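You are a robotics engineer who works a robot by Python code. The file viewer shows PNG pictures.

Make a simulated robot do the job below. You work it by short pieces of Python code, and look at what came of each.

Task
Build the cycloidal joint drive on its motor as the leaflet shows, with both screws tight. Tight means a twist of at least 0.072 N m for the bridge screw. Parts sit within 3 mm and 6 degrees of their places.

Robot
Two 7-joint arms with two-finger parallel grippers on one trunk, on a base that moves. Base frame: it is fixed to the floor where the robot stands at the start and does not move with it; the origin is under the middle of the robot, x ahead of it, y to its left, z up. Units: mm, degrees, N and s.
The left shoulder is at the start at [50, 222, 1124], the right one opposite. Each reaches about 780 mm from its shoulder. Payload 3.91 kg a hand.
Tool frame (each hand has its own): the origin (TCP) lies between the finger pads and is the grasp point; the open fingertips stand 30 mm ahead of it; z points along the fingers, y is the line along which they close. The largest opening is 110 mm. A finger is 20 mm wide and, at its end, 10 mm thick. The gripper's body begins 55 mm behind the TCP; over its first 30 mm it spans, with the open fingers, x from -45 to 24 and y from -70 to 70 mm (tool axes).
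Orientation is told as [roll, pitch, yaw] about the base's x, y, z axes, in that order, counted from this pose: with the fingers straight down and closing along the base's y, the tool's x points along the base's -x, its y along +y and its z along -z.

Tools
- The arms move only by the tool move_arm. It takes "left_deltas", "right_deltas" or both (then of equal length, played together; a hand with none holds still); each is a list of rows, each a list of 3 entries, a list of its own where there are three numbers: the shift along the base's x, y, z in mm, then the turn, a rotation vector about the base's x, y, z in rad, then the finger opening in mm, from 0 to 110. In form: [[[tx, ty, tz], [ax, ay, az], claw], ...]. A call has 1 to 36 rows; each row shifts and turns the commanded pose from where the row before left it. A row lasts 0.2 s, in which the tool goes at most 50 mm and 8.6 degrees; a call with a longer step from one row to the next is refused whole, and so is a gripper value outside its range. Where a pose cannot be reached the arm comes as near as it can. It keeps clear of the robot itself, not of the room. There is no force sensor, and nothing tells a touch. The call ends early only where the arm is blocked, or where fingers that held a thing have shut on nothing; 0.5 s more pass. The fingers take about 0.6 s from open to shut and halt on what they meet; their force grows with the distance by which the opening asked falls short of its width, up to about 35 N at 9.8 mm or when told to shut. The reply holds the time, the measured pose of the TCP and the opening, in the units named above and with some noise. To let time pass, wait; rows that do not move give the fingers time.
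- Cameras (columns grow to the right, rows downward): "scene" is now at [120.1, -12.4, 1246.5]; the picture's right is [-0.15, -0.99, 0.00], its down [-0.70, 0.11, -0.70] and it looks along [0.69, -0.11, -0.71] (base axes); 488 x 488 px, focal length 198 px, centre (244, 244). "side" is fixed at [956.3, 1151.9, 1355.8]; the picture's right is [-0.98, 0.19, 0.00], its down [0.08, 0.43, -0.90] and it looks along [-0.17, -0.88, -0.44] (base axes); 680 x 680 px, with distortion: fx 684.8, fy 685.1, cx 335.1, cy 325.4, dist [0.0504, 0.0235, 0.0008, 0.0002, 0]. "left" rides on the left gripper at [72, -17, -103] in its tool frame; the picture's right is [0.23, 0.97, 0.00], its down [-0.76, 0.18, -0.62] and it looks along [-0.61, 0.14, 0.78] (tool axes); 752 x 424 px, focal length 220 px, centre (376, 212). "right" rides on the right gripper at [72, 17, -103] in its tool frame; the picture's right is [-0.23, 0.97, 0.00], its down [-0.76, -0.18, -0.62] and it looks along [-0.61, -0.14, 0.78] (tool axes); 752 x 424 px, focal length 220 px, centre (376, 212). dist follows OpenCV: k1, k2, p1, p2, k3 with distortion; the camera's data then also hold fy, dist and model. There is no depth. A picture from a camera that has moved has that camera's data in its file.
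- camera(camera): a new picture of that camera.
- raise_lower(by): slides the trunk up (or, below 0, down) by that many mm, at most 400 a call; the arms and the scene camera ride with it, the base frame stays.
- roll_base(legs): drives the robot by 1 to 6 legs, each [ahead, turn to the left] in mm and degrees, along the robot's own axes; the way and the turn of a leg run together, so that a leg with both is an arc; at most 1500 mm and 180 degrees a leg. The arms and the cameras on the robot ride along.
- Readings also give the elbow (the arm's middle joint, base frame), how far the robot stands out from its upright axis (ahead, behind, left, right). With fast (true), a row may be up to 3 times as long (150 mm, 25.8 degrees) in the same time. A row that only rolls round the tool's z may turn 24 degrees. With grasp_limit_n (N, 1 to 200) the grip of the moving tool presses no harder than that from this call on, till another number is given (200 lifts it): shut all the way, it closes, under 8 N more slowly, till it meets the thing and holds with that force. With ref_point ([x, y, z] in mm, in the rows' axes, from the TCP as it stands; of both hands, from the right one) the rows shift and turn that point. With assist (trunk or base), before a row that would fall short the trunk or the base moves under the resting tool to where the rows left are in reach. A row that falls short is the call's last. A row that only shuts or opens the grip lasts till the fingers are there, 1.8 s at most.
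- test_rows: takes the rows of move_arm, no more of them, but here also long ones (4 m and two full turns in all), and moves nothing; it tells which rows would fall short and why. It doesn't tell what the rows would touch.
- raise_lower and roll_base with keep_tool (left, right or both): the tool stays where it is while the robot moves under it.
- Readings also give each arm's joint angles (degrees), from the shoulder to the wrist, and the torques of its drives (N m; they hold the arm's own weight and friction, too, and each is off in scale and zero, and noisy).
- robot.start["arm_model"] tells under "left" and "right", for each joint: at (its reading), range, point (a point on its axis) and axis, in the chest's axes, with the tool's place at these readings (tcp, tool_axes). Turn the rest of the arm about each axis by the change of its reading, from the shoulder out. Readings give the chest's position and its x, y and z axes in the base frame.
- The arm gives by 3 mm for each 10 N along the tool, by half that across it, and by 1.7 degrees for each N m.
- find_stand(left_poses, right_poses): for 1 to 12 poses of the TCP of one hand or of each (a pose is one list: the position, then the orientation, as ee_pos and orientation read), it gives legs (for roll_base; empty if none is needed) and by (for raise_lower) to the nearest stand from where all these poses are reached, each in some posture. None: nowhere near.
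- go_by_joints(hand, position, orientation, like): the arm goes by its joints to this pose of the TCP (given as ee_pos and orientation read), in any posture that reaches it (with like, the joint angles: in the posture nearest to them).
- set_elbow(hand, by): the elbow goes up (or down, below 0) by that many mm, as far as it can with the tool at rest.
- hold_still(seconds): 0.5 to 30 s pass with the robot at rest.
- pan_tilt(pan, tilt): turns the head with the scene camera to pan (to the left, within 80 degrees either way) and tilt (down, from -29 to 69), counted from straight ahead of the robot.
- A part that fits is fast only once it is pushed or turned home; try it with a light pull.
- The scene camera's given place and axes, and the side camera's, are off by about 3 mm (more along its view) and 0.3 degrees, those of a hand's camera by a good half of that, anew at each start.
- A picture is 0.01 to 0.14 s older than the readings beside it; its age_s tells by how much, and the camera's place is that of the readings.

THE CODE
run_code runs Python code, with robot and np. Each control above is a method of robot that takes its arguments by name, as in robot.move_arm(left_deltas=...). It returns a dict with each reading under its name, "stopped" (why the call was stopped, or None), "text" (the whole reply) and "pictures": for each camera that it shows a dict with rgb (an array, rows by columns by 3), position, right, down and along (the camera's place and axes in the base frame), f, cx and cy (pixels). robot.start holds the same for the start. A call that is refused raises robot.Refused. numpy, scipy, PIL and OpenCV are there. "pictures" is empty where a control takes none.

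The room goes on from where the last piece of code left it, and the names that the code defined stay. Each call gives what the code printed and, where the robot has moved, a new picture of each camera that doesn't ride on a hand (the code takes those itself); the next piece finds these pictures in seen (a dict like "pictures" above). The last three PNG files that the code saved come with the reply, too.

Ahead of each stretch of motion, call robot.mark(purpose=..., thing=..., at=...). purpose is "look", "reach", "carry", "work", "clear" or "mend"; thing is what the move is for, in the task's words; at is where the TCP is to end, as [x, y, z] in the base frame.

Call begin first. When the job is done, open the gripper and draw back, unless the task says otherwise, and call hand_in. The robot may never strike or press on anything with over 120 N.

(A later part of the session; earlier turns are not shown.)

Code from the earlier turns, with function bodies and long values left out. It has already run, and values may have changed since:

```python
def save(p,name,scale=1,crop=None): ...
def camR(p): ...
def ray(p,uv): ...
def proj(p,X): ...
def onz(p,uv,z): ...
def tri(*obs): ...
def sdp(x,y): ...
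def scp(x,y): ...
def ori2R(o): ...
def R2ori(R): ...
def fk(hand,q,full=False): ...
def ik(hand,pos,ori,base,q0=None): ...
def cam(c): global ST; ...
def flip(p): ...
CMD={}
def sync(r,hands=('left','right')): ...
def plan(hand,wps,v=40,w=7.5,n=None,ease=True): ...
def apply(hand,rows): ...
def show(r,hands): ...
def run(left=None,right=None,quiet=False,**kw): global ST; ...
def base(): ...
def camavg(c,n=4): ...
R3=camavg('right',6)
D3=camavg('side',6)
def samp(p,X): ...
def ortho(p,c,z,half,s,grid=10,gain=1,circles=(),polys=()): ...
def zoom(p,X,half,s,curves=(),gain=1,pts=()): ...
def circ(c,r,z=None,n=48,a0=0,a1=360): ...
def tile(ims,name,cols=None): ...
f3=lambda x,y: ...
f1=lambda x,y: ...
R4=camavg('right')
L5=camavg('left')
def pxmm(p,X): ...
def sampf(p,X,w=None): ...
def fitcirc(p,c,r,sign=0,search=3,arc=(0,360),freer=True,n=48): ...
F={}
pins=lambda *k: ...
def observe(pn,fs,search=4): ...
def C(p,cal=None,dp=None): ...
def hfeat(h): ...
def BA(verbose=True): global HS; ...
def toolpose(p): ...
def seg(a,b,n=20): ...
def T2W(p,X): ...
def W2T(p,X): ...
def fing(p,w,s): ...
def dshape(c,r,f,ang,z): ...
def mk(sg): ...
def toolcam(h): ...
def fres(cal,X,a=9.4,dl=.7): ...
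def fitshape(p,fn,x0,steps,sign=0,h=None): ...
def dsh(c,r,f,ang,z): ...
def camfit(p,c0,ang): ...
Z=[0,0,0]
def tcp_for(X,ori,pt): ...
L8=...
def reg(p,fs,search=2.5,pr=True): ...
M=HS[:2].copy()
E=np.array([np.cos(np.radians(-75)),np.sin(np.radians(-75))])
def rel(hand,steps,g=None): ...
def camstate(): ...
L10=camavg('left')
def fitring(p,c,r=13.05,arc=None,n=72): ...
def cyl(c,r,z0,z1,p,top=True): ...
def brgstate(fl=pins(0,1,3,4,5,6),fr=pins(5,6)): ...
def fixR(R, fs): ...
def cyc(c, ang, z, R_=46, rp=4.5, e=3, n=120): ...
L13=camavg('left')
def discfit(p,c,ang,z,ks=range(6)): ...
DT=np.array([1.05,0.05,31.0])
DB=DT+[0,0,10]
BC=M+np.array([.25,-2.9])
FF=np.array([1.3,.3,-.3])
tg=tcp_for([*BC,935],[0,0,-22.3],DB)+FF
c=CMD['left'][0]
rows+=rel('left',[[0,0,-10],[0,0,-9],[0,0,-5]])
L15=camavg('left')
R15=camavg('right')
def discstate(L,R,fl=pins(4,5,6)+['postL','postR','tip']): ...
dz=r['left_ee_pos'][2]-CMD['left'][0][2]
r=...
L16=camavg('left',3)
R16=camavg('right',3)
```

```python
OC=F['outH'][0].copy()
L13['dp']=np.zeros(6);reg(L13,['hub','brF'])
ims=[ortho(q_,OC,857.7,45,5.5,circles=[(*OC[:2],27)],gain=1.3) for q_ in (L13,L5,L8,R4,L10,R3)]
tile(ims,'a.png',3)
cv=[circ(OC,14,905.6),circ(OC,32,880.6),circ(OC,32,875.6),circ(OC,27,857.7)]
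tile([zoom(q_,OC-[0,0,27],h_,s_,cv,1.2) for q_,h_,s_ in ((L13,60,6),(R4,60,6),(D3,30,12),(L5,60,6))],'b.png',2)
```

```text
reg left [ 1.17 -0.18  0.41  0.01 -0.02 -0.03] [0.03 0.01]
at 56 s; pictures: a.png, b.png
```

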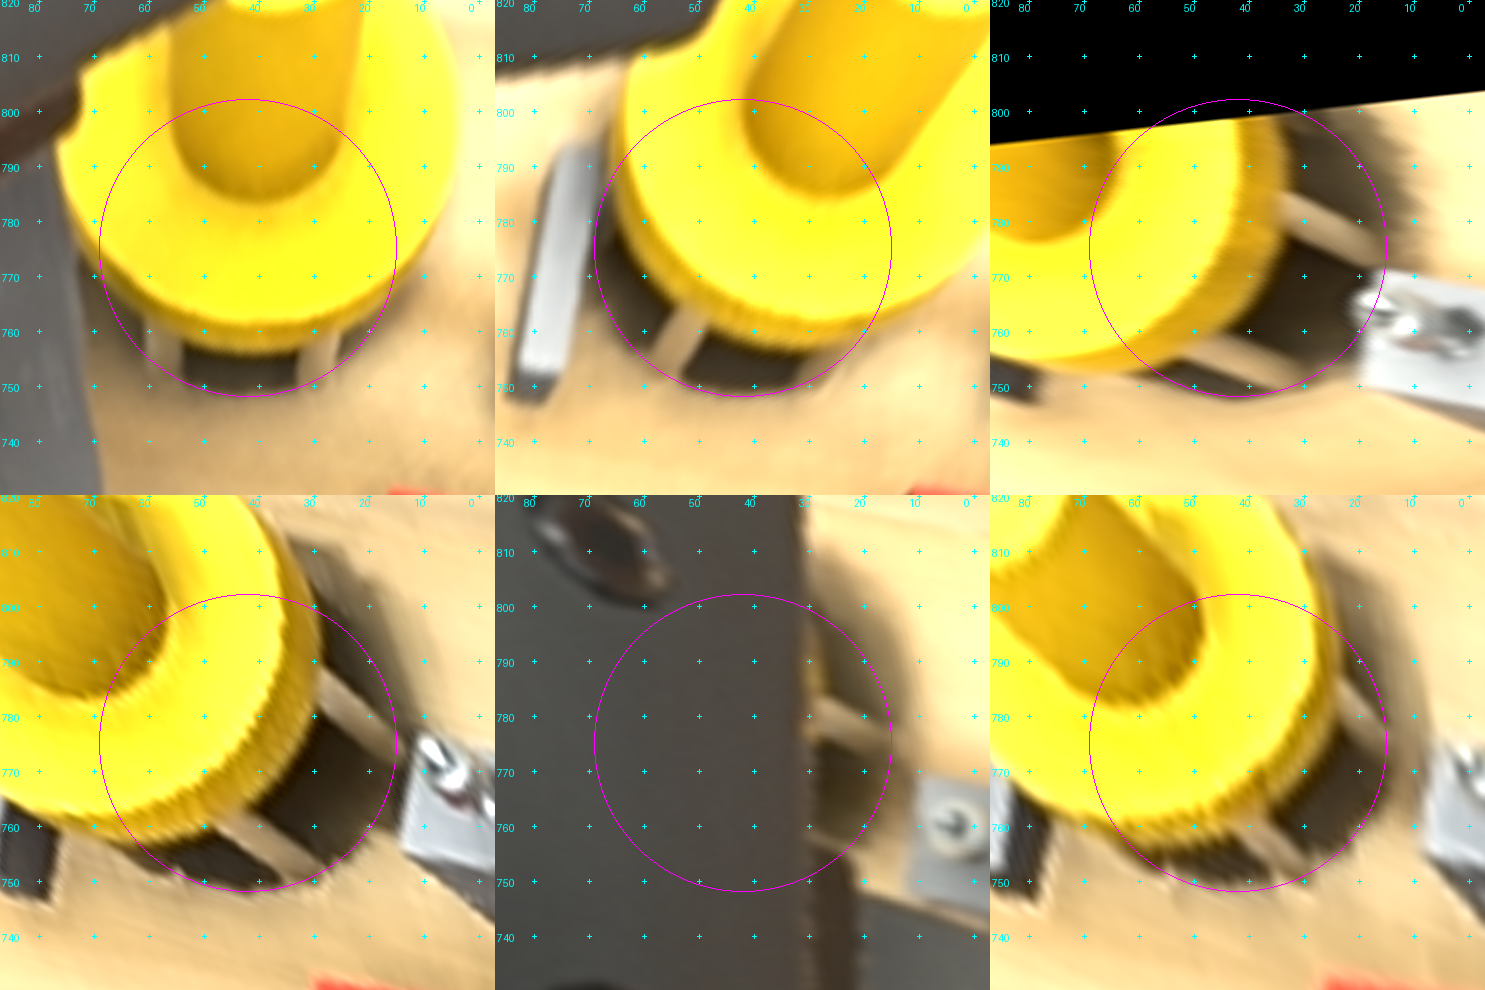

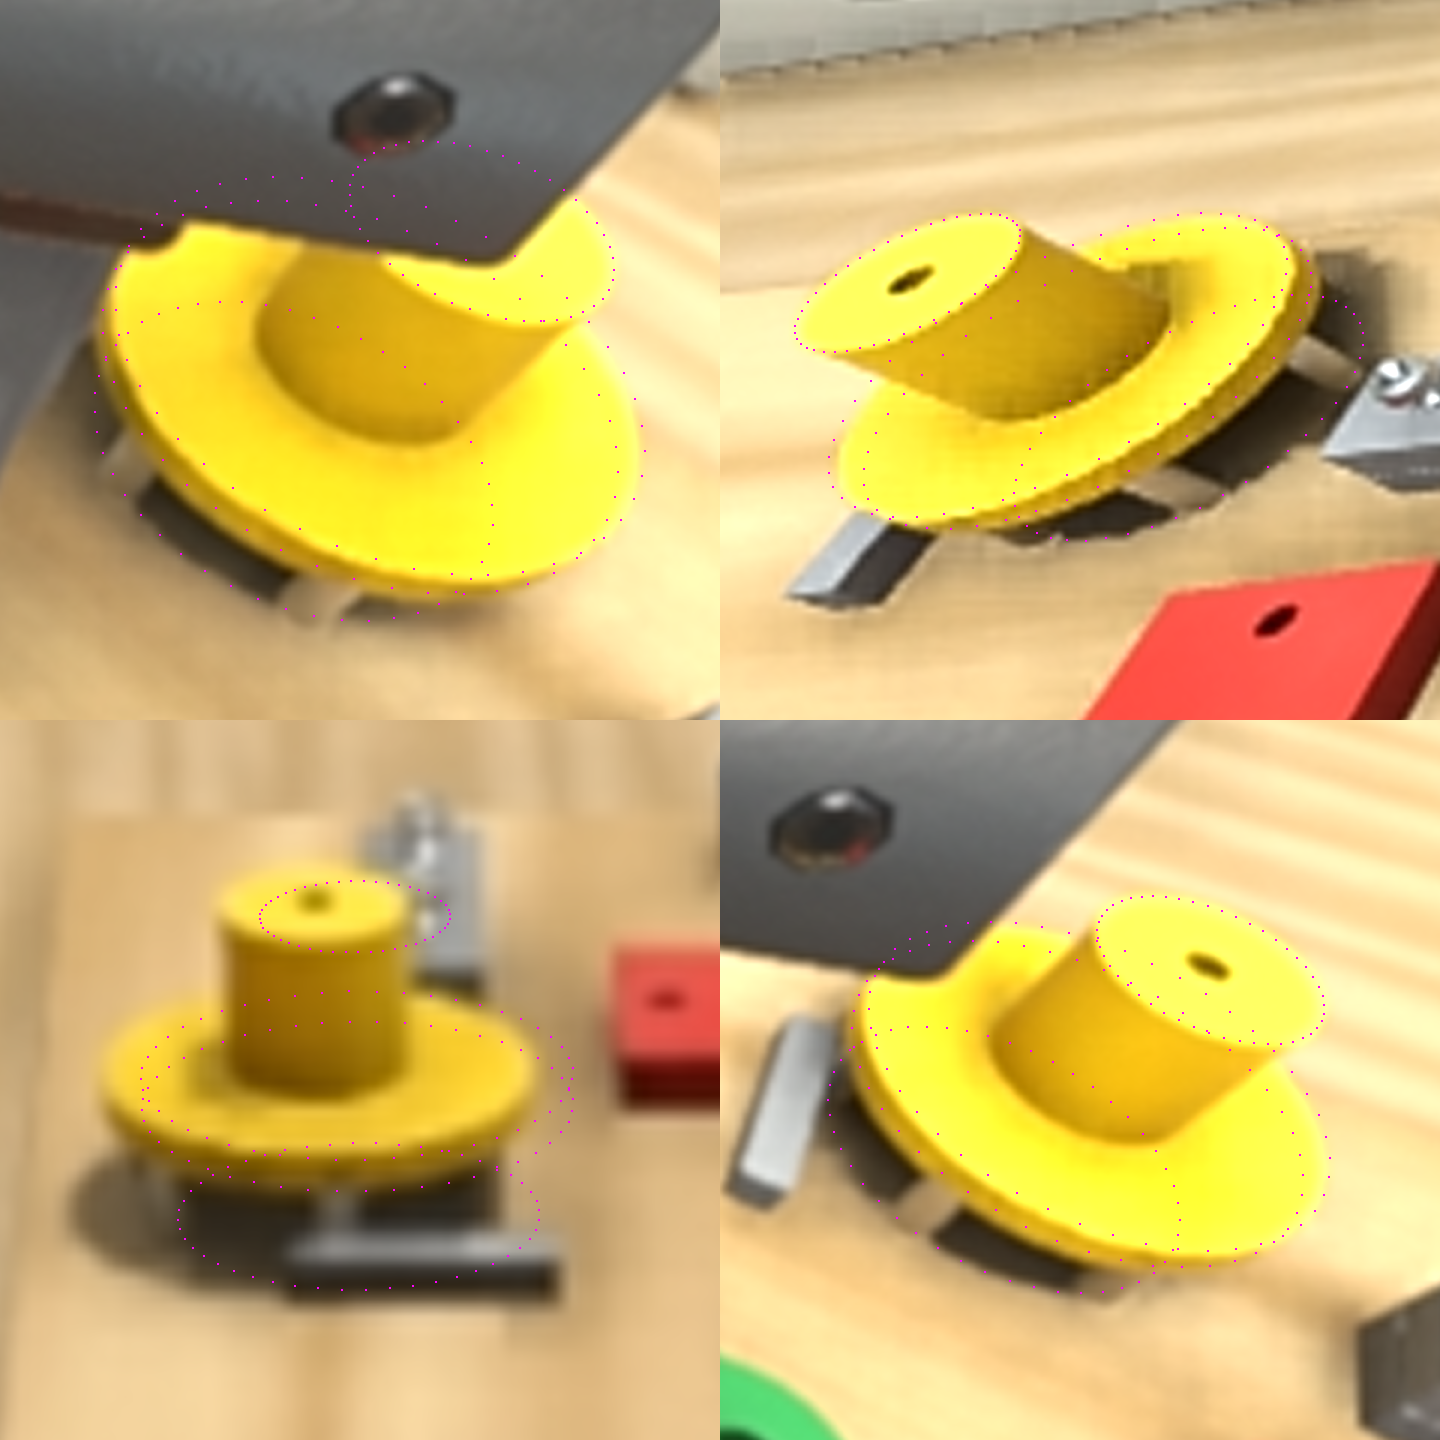

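```python
def pinsil(p,c,ang,ks,z0,z1,r=2.8,n=8):
    o=C(p)['position'];P_=[];N_=[]
    for k in ks:
        a=np.radians(ang+60*k);q=np.array(c[:2])+26.95*np.array([np.cos(a),np.sin(a)]);d=q-o[:2];d/=np.linalg.norm(d);nn=np.array([-d[1],d[0],0])
        for s in (1,-1): P_.append(seg(np.r_[q,z0]+s*r*nn,np.r_[q,z1]+s*r*nn,n));N_.append(np.tile(s*nn,(n,1)))
    return np.vstack(P_),np.vstack(N_)
for q_,ks,z1 in ((L13,[2,3],863),(L5,[2],864),(L8,[3,4],866),(R4,[3,4],865)):
    print([fitshape(q_,lambda x:pinsil(q_,OC,x[0],[k],859.5,z1,x[1]),[27,2.8],[1,.2])[0] for k in ks])
robot.mark(purpose='clear',thing='cycloidal disc',at=[567,-252,995])
r=run(left=rel('left',[[0,0,1]])+[[Z,Z,48]],quiet=True)
robot.mark(purpose='reach',thing='output flange',at=[775.3,42.1,916])
c=CMD['left'][0]
rows=plan('left',[(c+[0,0,42],[0,0,-22],50),([660,-110,1005],[0,0,-18],50),(np.r_[OC[:2],955]+[.8,.3,0],[0,0,-15],48)],v=38)+rel('left',[[0,0,-16],[0,0,-15],[0,0,-8.3]],46)
t=robot.test_rows(left_deltas=rows)['text'];print(t)
r=run(left=rows)
L17=camavg('left');R17=camavg('right');fixR(R17,pins(1,2,5,6))
def outfit(p,t):
    def fn(x):
        a=circ(x,14,n=48);yaw=R2ori(toolpose(p)[1])[2]+193
        b=circ(x,x[3],x[2]-24.7,40,yaw-55,yaw+55);h=circ(x,2.5,n=16);P_=np.vstack([a,b,h]);N_=P_-x[:3];N_[:,2]=0;return P_,N_/np.linalg.norm(N_,axis=1)[:,None]
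    x,s=fitshape(p,lambda k:fn(np.r_[k[:2],t[2],k[2]]),[*t[:2],32],[1,1,.5],h=1.2);x,s=fitshape(p,lambda k:fn(np.r_[k[:2],t[2],k[2]]),x,[.3,.3,.3]);x=np.r_[x[:2],t[2],x[2]];return x,fn(x)[0]
x,cv=outfit(L17,OC);print(x,W2T(L17,x[:3]))
tile([zoom(L17,OC-[0,0,15],75,5,[cv]),zoom(R17,[*M,925],75,5)],'a.png')
```

```text
[array([25.82,  3.23]), array([26.16,  3.2 ])]
[array([26.1 ,  3.29])]
[array([25.19,  3.16]), array([25.95,  3.16])]
[array([25.59,  3.02]), array([26.51,  2.87])]
every row is in reach
left pos [774.3, 41.8, 915.5] ori [-0.2, 0.3, -15.2] w 45.4 | cmd [776.14  42.43 915.7 ] [  0.   0. -15.]
   q [85.4, 34.7, -86.1, 73.9, -93.7, 90.2, -144.6] tq [15.13, 1.82, 6.27, -0.16, 0.12, -0.13, -0.16]
fixR [ 0.04  0.06 -0.04  0.   -0.    0.  ] [0.09 0.06 0.04 0.03]
[775.83  42.02 905.62  32.32] [-0.86  0.9   9.3 ]
at 60 s; pictures: scene, side, a.png
```

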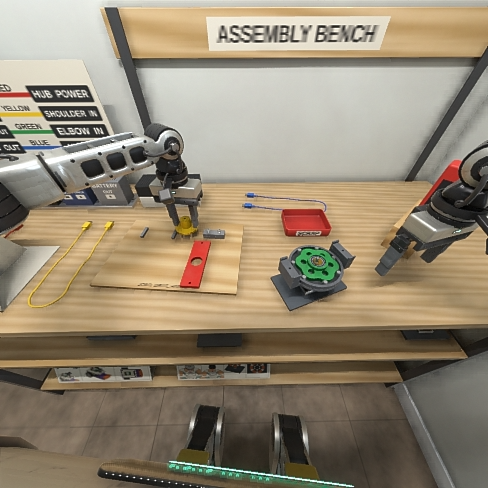

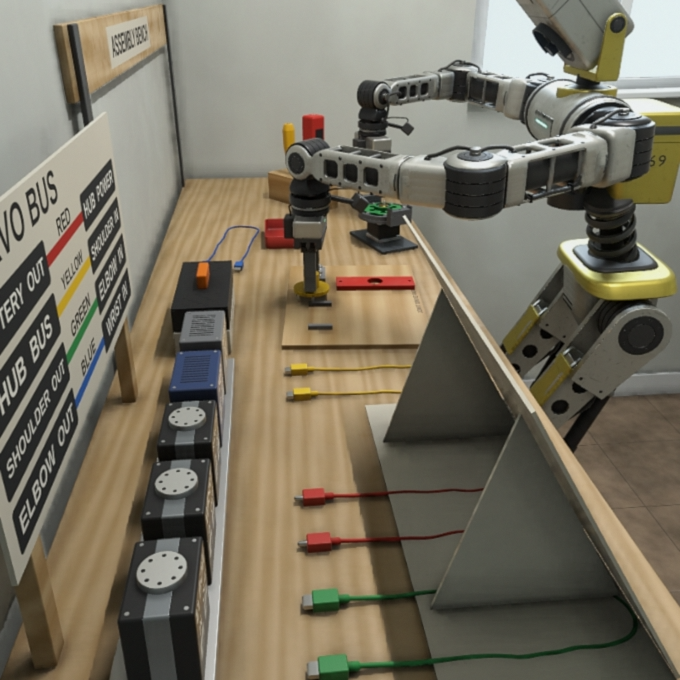

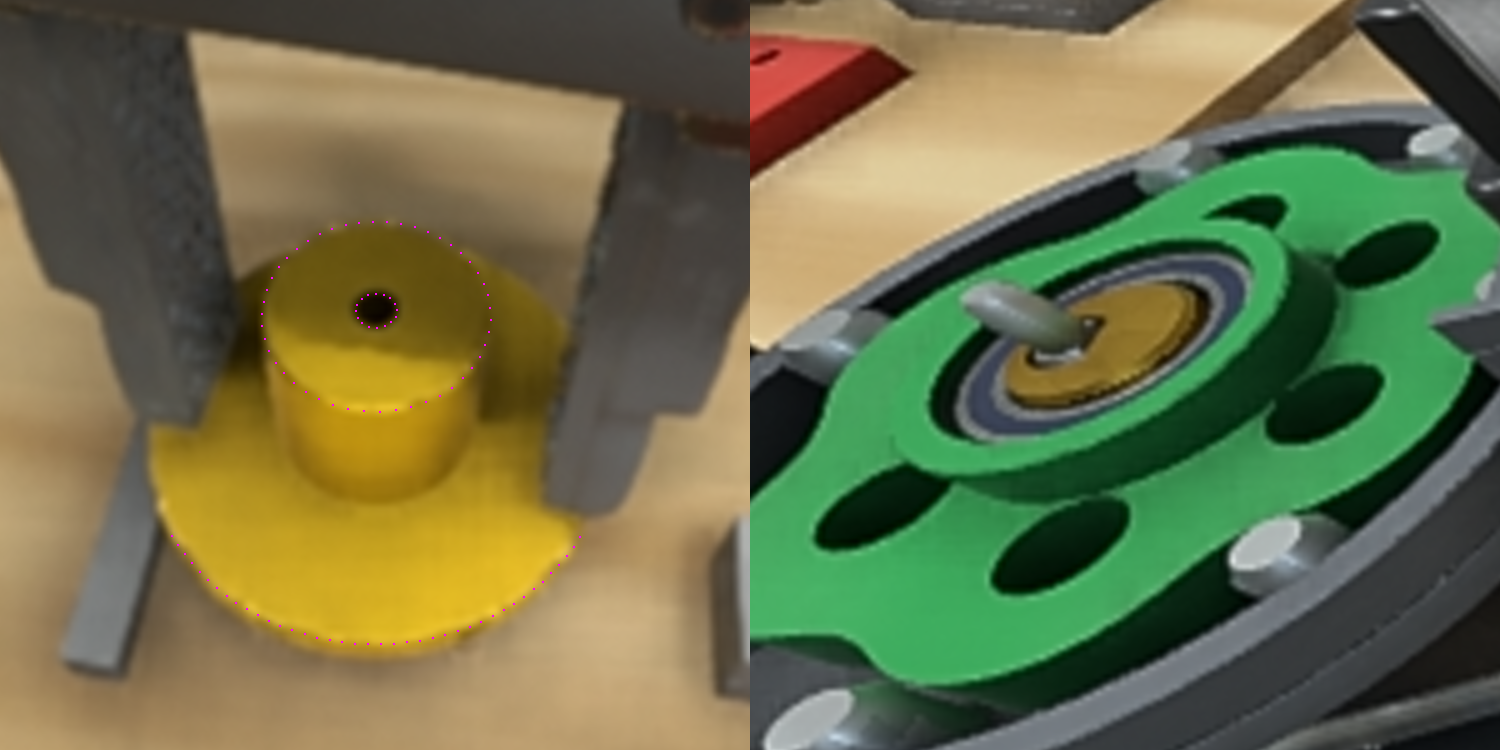

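```python
r=run(left=[[Z,Z,0]])
OT=np.array([-1.1,.1,9.8]);OB=OT+[0,0,47.9]
FF=np.array([1.7,-.3,.4])
tg=tcp_for([*M,936.5],[0,0,-26.1],OB)+FF
c=CMD['left'][0]
robot.mark(purpose='carry',thing='output flange',at=tg.tolist())
rows=plan('left',[(c+[-4,-5,45],[0,0,-16],None),([660,-115,1025],[0,0,-22],None),(tg+[0,0,24],[0,0,-26.1],None)],v=38)
rows+=rel('left',[[0,0,-10],[0,0,-9],[0,0,-5]])
r=run(left=rows)
L18=camavg('left');R18=camavg('right')
def outstate(L,R):
    reg(L,pins(3,4,5,6)+['postL']);fixR(R,pins(5,6))
    t=T2W(L,OT);x,cv=outfit(L,t);print('L top',x,'off',x[:2]-M,'in tool',W2T(L,x[:3]),R2ori(toolpose(L)[1]))
    zb=t[2]-47.9
    cv2_=[circ(x,32.3,t[2]-24.7),circ(x,32.3,t[2]-30),pinsil(R,x,15,range(6),zb,zb+17,3)[0]]
    tile([zoom(L,t-[0,0,25],75,5,[cv]),zoom(R,[*M,zb+3],75,6,cv2_,1.3)],'a.png');return x,zb
x,zb=outstate(L18,R18)
```

```text
left pos [774.2, 41.9, 915.5] ori [-0.2, 0.3, -15.2] w 26.2 | cmd [776.14  42.43 915.7 ] [  0.   0. -15.]
   q [85.4, 34.8, -86.1, 73.9, -93.7, 90.2, -144.6] tq [15.28, 1.64, 6.38, -0.67, 0.16, -0.1, -0.21]
left pos [564.5, -249.1, 994.9] ori [0.0, -0.2, -26.1] w 26.2 | cmd [ 566.06 -248.93  994.6 ] [  0.    0.  -26.1]
   q [95.2, -7.1, -84.5, 76.0, -86.2, 95.9, -111.0] tq [13.14, 2.45, 6.19, -1.11, 0.12, -0.21, -0.15]
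reg left [-0.58  0.36  0.75  0.03  0.02 -0.05] [0.13 0.05 0.01 0.09 0.1 ]
fixR [ 0.07  0.02 -0.08 -0.   -0.   -0.  ] [0.04 0.05]
L top [ 565.21 -248.98  984.6    32.47] off [-0.19  0.04] in tool [-1.22  0.21  9.8 ] [ -0.06   0.02 -26.14]
at 65 s; pictures: scene, side, a.png
```

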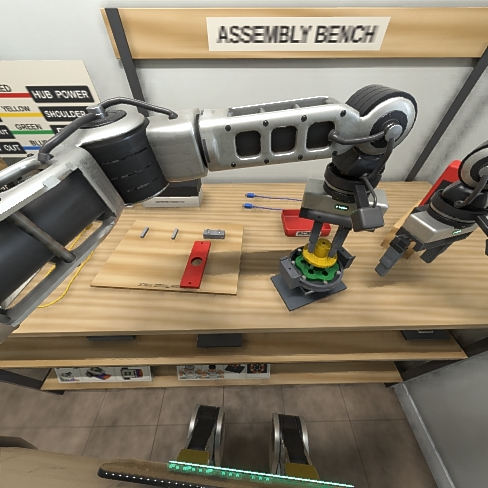

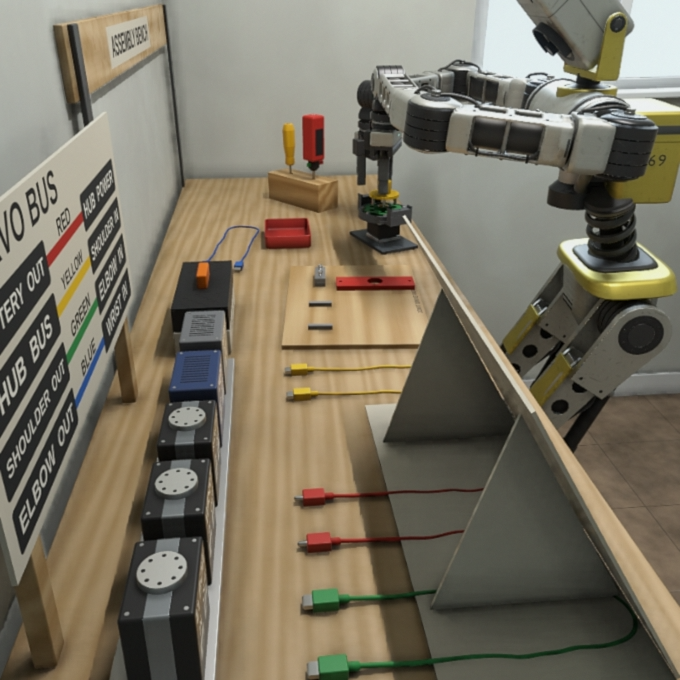

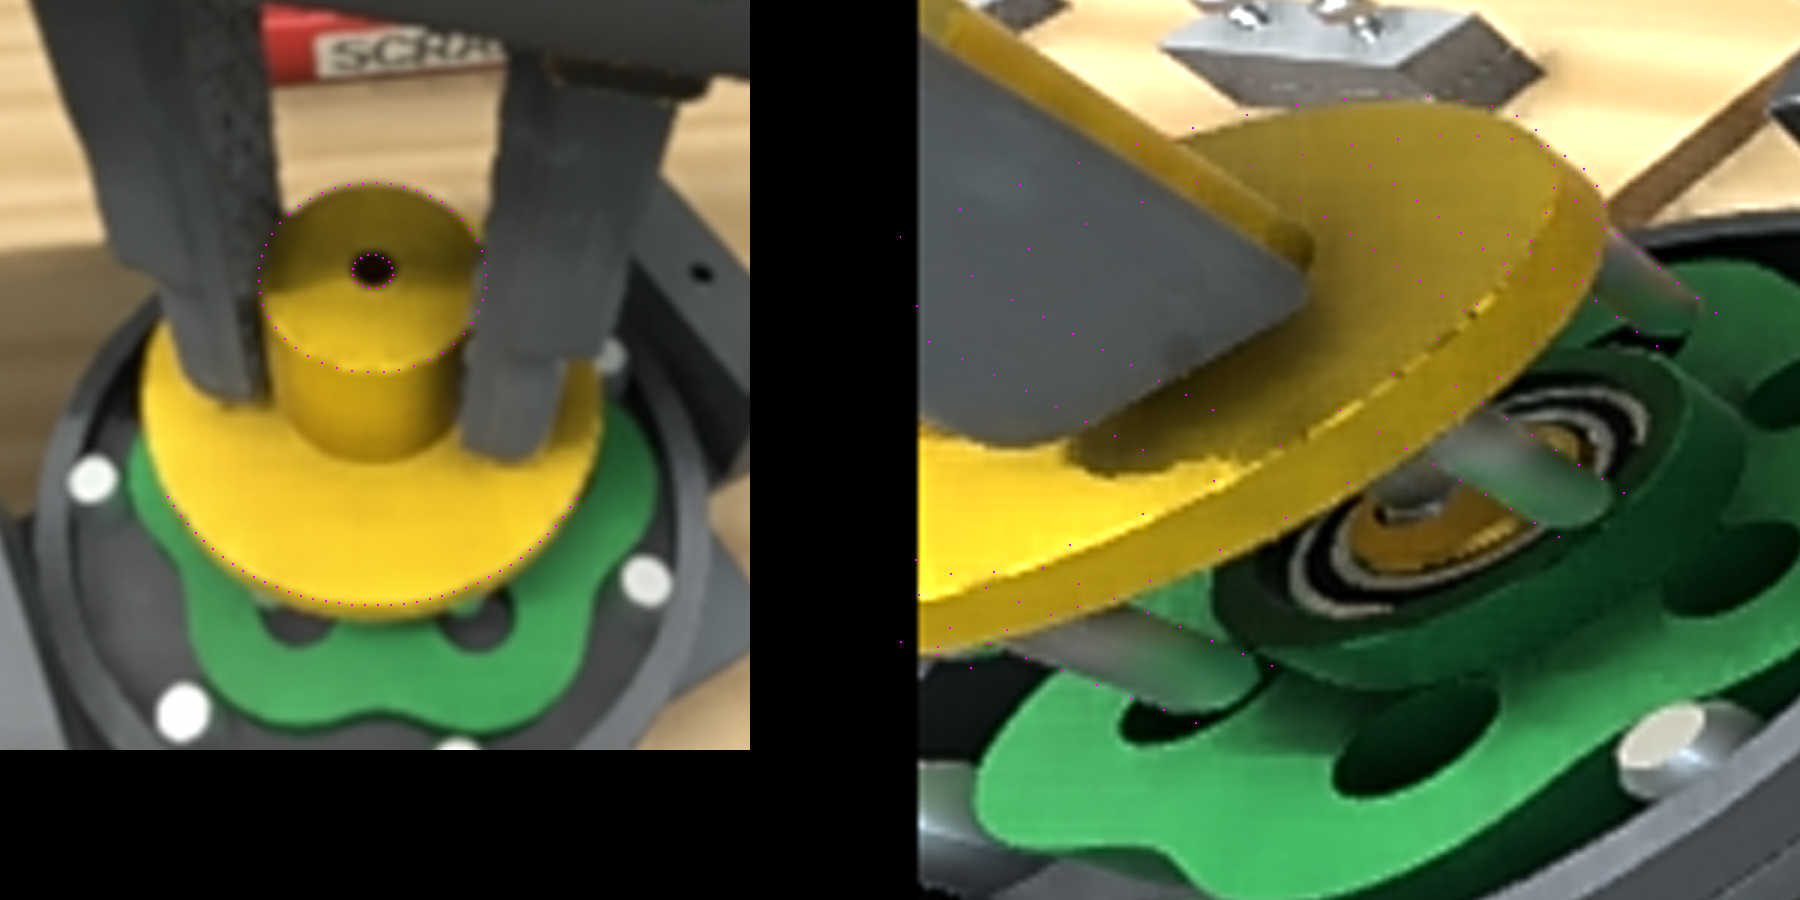

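```python
for k in (4,5): print(k,fitshape(R18,lambda y:pinsil(R18,x,y[0],[k],zb+3,zb+8,y[1]),[15,3],[1,.2]))
print(fitshape(R18,lambda y:cyl(y[:2],32.2,y[2],y[2]+y[3],R18)[0][[*range(10,24),*range(54,68)]].__class__ and tuple(a[[*range(10,24),*range(54,68)]] for a in cyl(y[:2],32.2,y[2],y[2]+y[3],R18)),[*x[:2],954.8,5],[.3,.3,.3,.3]))
def fn(k):
    P_=[];N_=[]
    for j in (0,4,5,3):
        a=np.radians(k[2]+60*j);h_=np.r_[k[:2]+26.95*np.array([np.cos(a),np.sin(a)]),924.65];q=circ(h_,k[3],n=24);P_.append(q);N_.append((q-h_)/k[3])
    return np.vstack(P_),np.vstack(N_)
y,s=fitshape(R17,lambda k:fn(k+[0,0,0,0]),[*(M+3*E),15,6.3],[.3,.3,.5,.2],-1);print('disc holes',y,y[:2]-M)
```

```text
4 (array([15.19,  3.06]), np.float64(4.991143171660051))
5 (array([21.65,  3.  ]), np.float64(4.869229753083561))
(array([ 564.86, -249.36,  954.61,    5.33]), np.float64(4.29951478145676))
disc holes [ 566.42 -252.28   14.82    6.34] [ 1.03 -3.26]
at 65 s; pictures: none, as the robot has not moved
```

```python
robot.mark(purpose='work',thing='output flange',at=[564.3,-248.7,972.5])
r=run(left=rel('left',[[.3,-.1,-3,0,0,-.25],[0,0,-4],[0,0,-3],[0,0,-2],[0,0,-2],[0,0,-2]]))
dz=r['left_ee_pos'][2]-CMD['left'][0][2];print(dz)
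if dz<2.2 and r['left_joint torques'][0]>12.3:
    r=run(left=rel('left',[[0,0,-3],[0,0,-3],[0,0,-2.5]]))
L19=camavg('left',3);R19=camavg('right',3);x,zb=outstate(L19,R19)
```

```text
left pos [564.8, -248.6, 978.5] ori [0.0, -0.1, -26.7] w 26.2 | cmd [ 566.36 -249.03  978.6 ] [  0.     0.   -26.35]
   q [93.7, -7.0, -85.8, 76.5, -87.3, 94.4, -111.4] tq [13.19, 1.86, 6.39, -0.98, 0.13, -0.16, -0.16]
-0.10000000000002274
left pos [564.8, -249.1, 974.4] ori [-0.2, -0.1, -26.6] w 26.2 | cmd [ 566.36 -249.03  970.1 ] [  0.     0.   -26.35]
   q [93.2, -6.9, -86.2, 76.7, -87.7, 93.8, -111.4] tq [10.64, 1.11, 4.39, -1.47, 0.14, -0.29, -0.23]
reg left [ 0.11 -0.84 -0.09 -0.01  0.02 -0.04] [0.25 0.07 0.03 0.08 0.09]
fixR [-0.09  0.22  0.17  0.01 -0.    0.  ] [0.01 0.04]
L top [ 565.51 -249.14  963.93   32.58] off [ 0.11 -0.12] in tool [-1.38  0.32  9.8 ] [ -0.09  -0.04 -26.67]
at 67 s; pictures: scene, side, a.png
```

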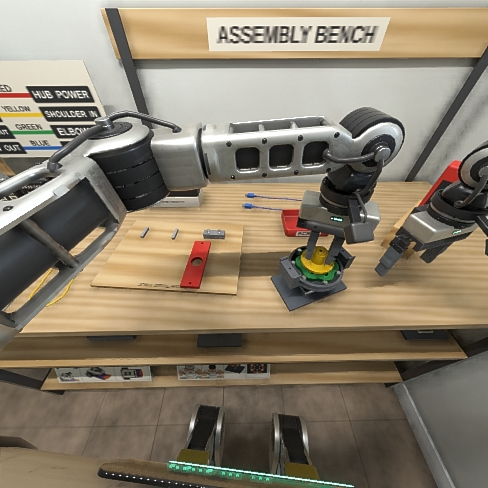

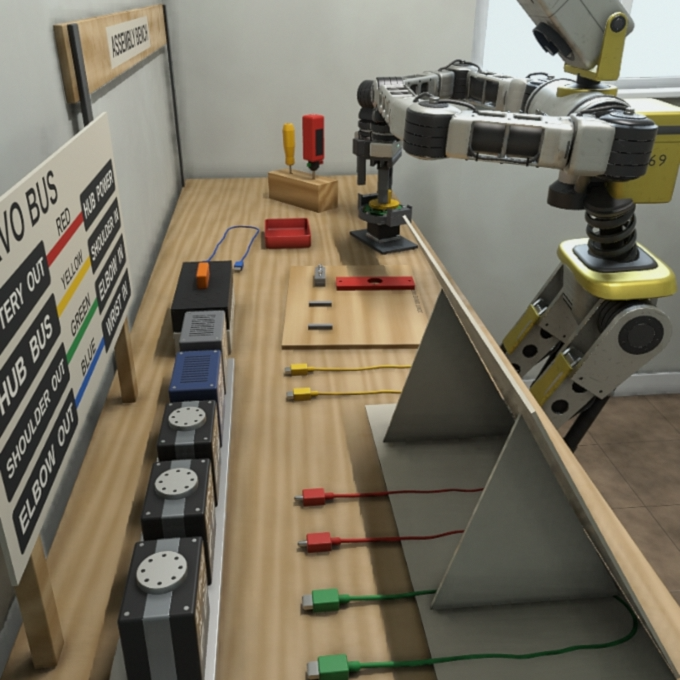

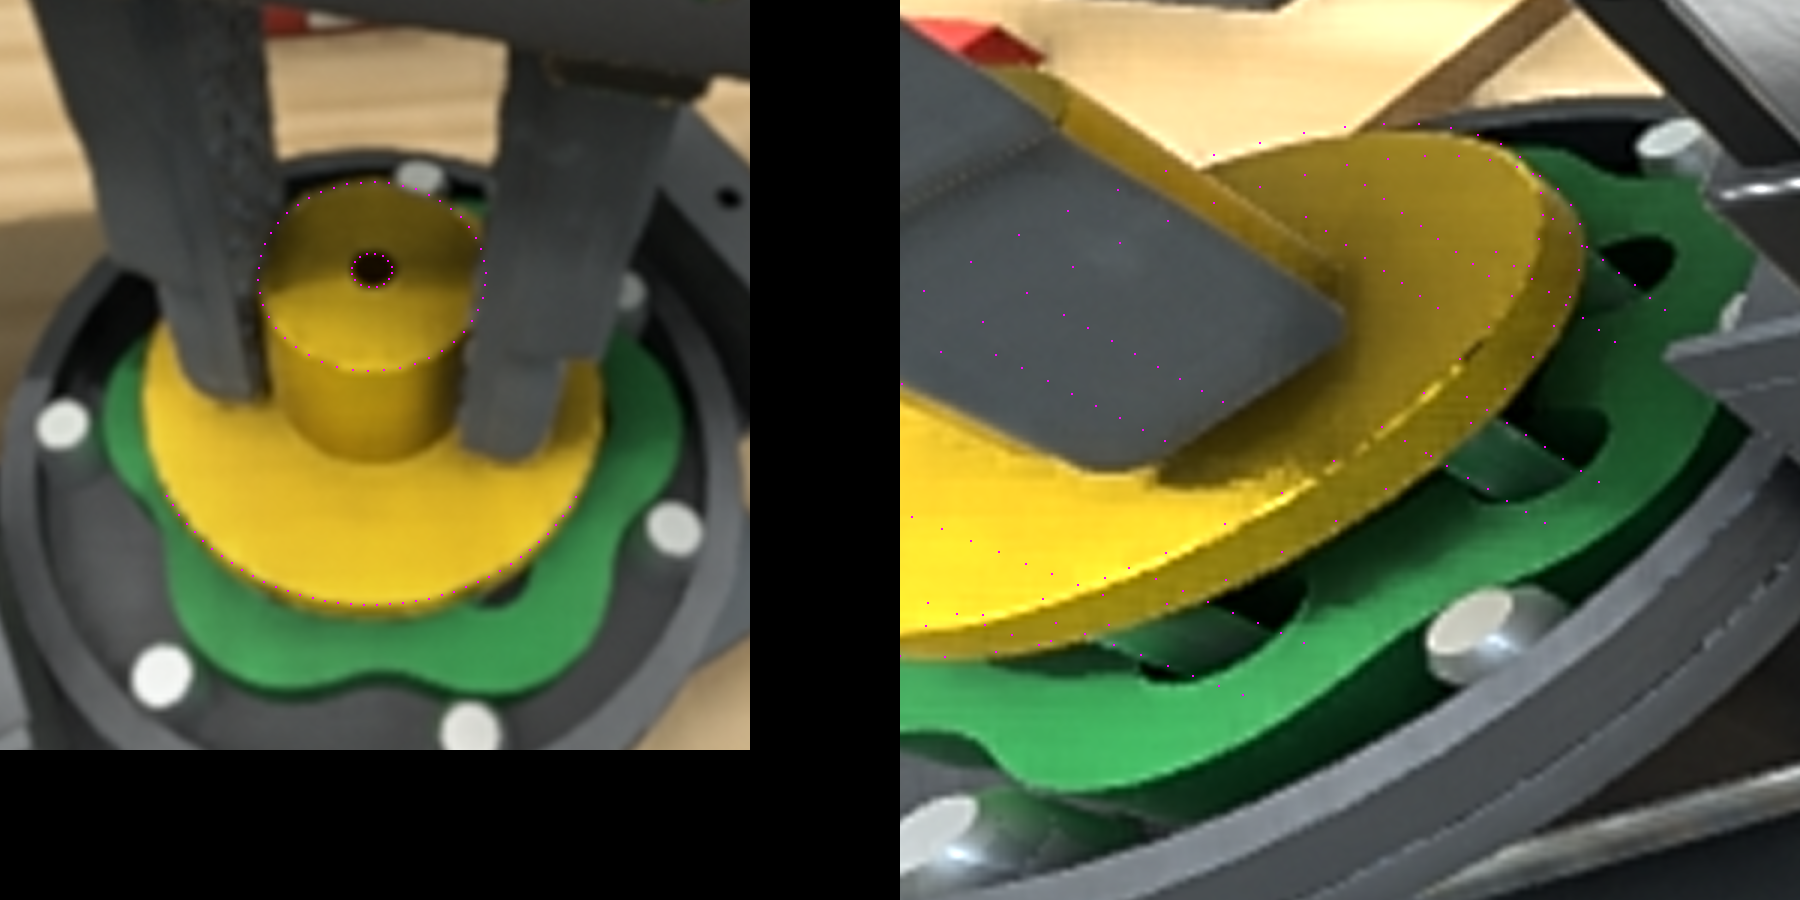

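```python
robot.mark(purpose='clear',thing='output flange',at=[565,-249,1010])
r=run(left=rel('left',[[0,0,2.5]])+[[Z,Z,40]],quiet=True)
BRc=np.array([650.35,9.45])
robot.mark(purpose='reach',thing='bridge',at=[*BRc,889.5])
c=CMD['left'][0]
rows=plan('left',[(c+[0,0,36],[0,0,-26],46),([605,-120,1010],[0,0,-18],60),(np.r_[BRc,930]+[1.1,.3,0],[0,0,-10.1],60)],v=38)+rel('left',[[0,0,-17],[0,0,-15],[0,0,-8.2]],60)
r=run(left=rows)
L20=camavg('left');R20=camavg('right');fixR(R20,pins(1,5,6))
def brmodel(x,hw=21.,hl=71.,near=True):
    e=np.array([np.cos(np.radians(x[3])),np.sin(np.radians(x[3])),0]);n=np.array([-e[1],e[0],0]);c=np.array(x[:3])
    P_=[circ(c,14.4,n=40)];N_=[(P_[0]-c)/14.4]
    for s in (1,-1): P_.append(seg(c-hl*e*.95+s*hw*n,c-20*e+s*hw*n,20));N_.append(np.tile(s*n,(20,1)))
    P_.append(seg(c-hl*e-18*n,c-hl*e+18*n,20));N_.append(np.tile(-e,(20,1)))
    h=c-63.95*e;P_.append(circ(h,2.7,n=20));N_.append((P_[-1]-h)/2.7)
    return np.vstack(P_),np.vstack(N_)
y,s=fitshape(L20,lambda k:brmodel(k[:4],k[4],k[5]),[*BRc,867.4,-10.15,21,71],[1,1,1,.5,.5,.5],h=1.2)
y,s=fitshape(L20,lambda k:brmodel(k[:4],k[4],k[5]),y,[.3,.3,.3,.2,.2,.2]);print(y,W2T(L20,y[:3]),R2ori(toolpose(L20)[1]))
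tile([zoom(L20,y[:3]-[20,0,0],110,4,[brmodel(y[:4],y[4],y[5])[0]]),zoom(R20,[*M,935],75,5)],'a.png')
tile([zoom(q_,[748,-36,880],40,8,gain=1.2) for q_ in (L13,L17,L10,L8)],'b.png',2)
```

```text
left pos [649.2, 10.7, 891.8] ori [-0.2, 0.1, -10.4] w 58.4 | cmd [651.45   9.75 889.8 ] [  0.    0.  -10.1]
   q [81.9, 41.5, -88.3, 106.0, -96.7, 88.1, -114.5] tq [12.57, 2.07, 6.43, 0.0, 0.09, -0.15, -0.16]
fixR [ 0.08  0.1  -0.11 -0.   -0.    0.  ] [0.08 0.04 0.02]
[650.76   9.86 867.91 -10.24  21.75  71.62] [-0.27 -0.02 23.04] [ -0.14   0.17 -10.45]
at 71 s; pictures: scene, side, a.png, b.png
```

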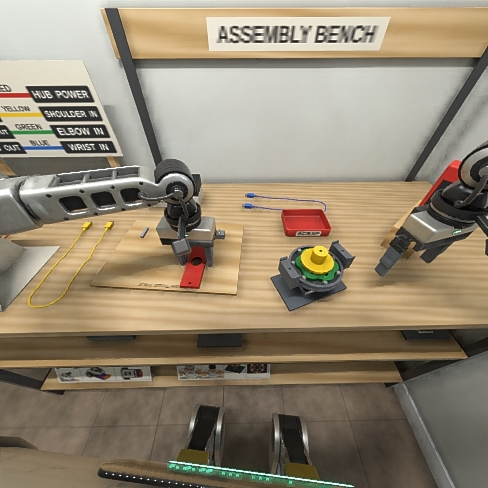

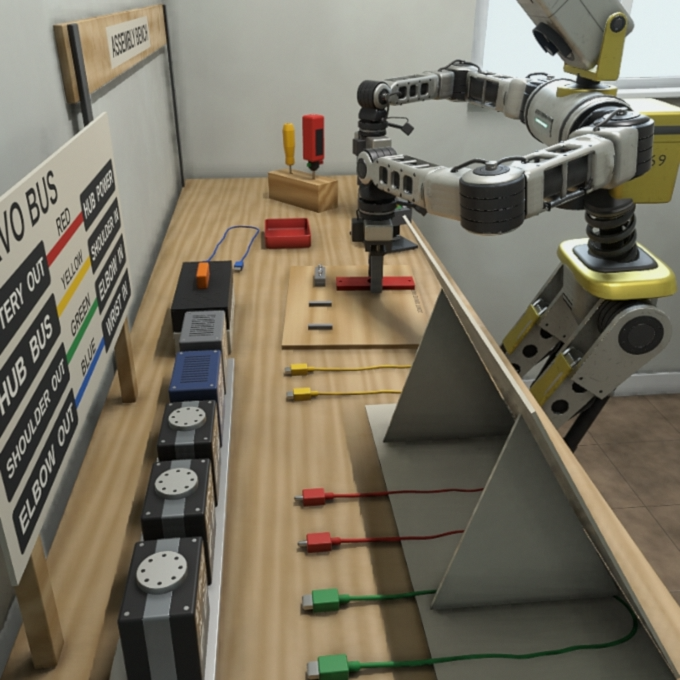

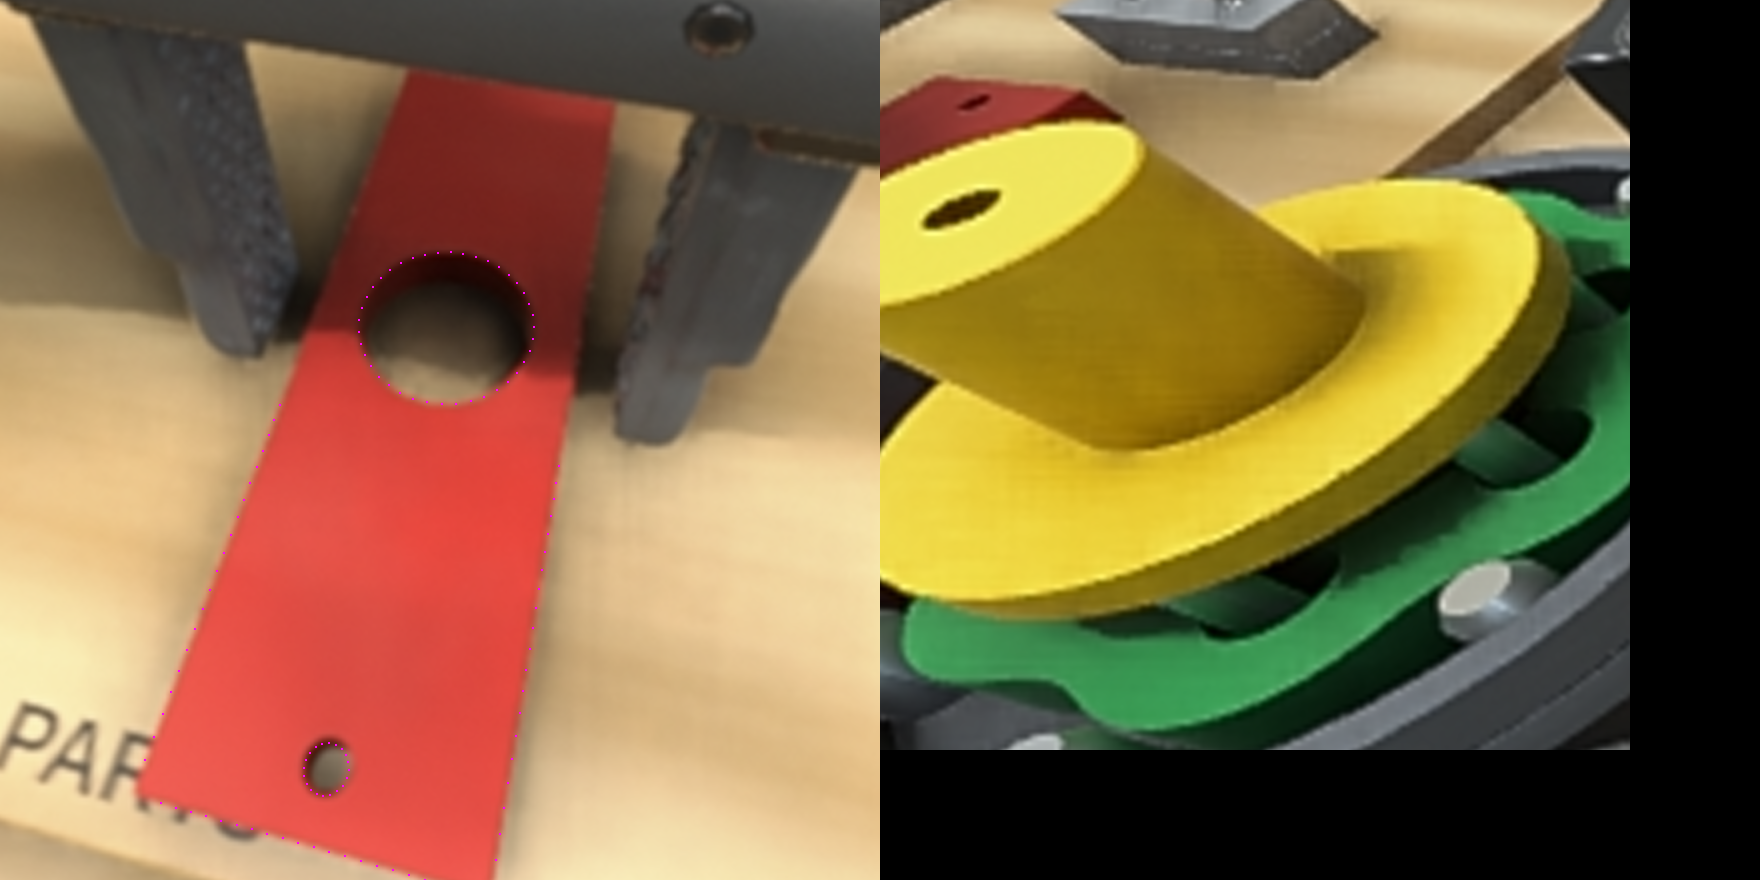

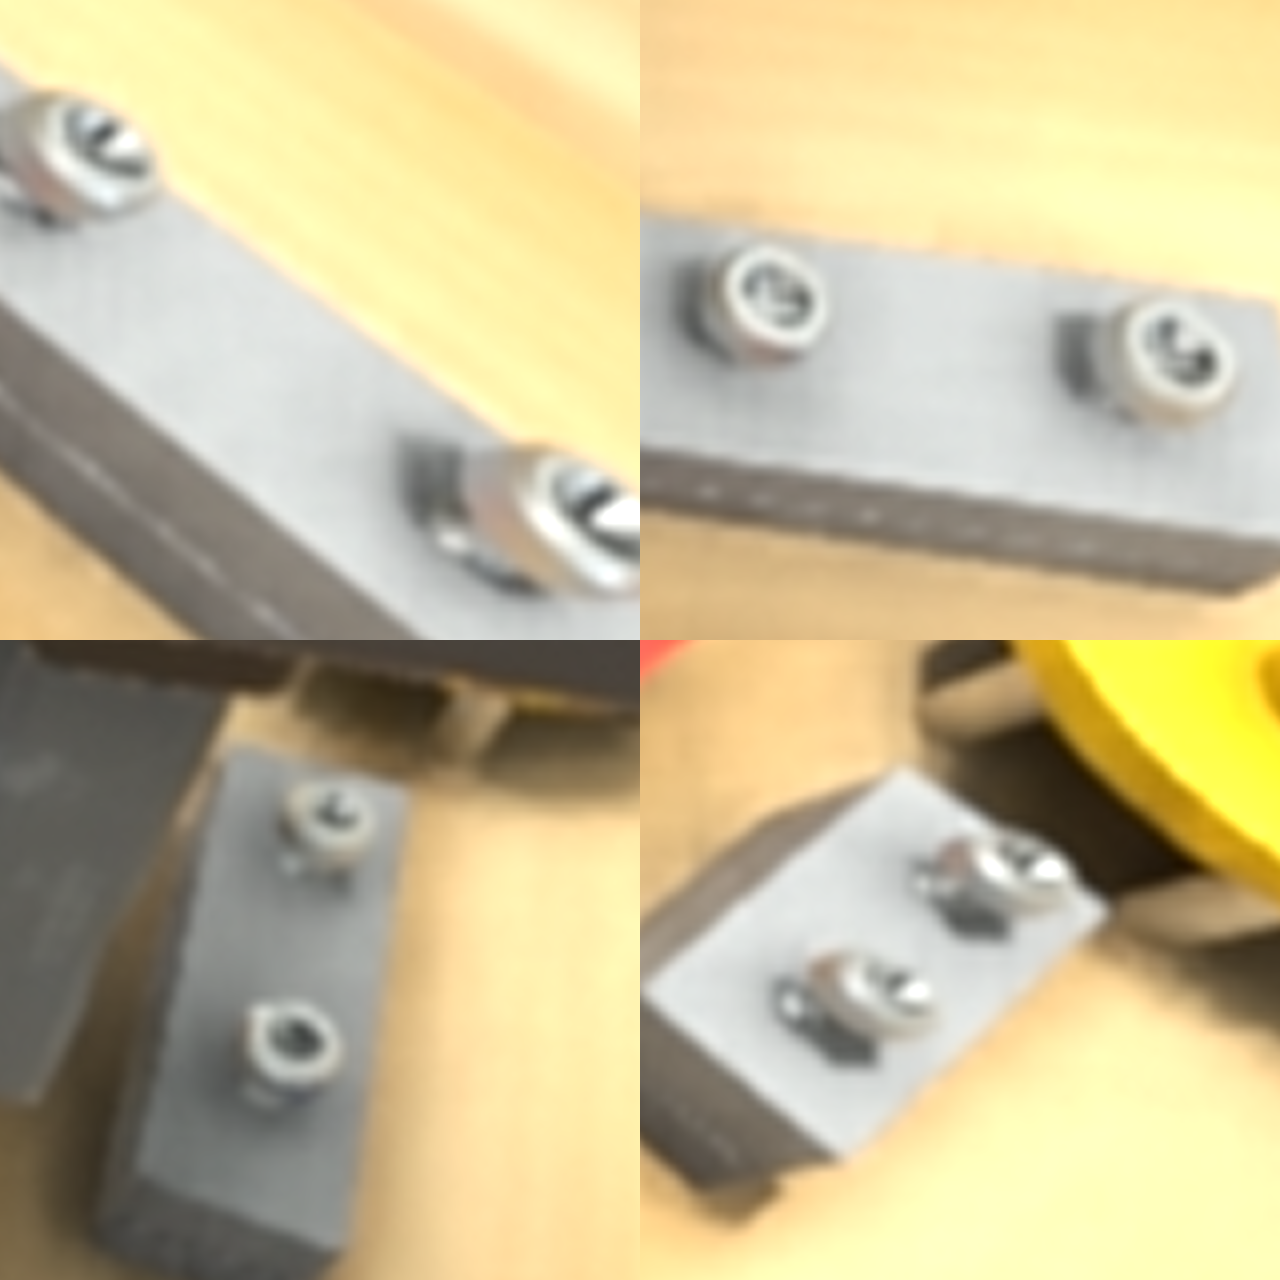

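```python
r=run(left=[[Z,Z,0]])
BRT=np.array([-.3,.1,23.2]);BRB=BRT+[0,0,9.7]
FF=np.array([1.8,-.2,.3])
tg=tcp_for([*M,968],[0,0,-75],BRB)+FF
c=CMD['left'][0]
robot.mark(purpose='carry',thing='bridge',at=tg.tolist())
rows=plan('left',[(c+[-2,-3,55],[0,0,-13],None),([615,-100,1025],[0,0,-48],None),(tg+[0,0,22],[0,0,-75],None)],v=36)
rows+=rel('left',[[0,0,-9],[0,0,-8],[0,0,-5]])
t=robot.test_rows(left_deltas=rows)['text'];print(t)
assert 'every row' in t
r=run(left=rows)
L21=camavg('left');R21=camavg('right')
save(flip(L21),'a.png',4,(230,160,530,424));save(flip(R21),'b.png',5,(0,100,240,330))
```

```text
left pos [649.2, 10.8, 891.8] ori [-0.2, 0.0, -10.4] w 43.1 | cmd [651.45   9.75 889.8 ] [  0.    0.  -10.1]
   q [81.9, 41.5, -88.3, 106.0, -96.7, 88.1, -114.5] tq [12.63, 1.38, 6.49, -0.35, 0.16, -0.08, -0.19]
every row is in reach
left pos [566.5, -248.0, 1001.2] ori [-0.3, -0.1, -75.1] w 43.1 | cmd [ 567.02 -248.96 1001.2 ] [ -0.   0. -75.]
   q [95.0, -7.3, -83.0, 75.4, -86.5, 97.2, -160.4] tq [13.36, 2.26, 6.22, -0.88, 0.12, -0.13, -0.18]
at 75 s; pictures: scene, side, a.png, b.png
```

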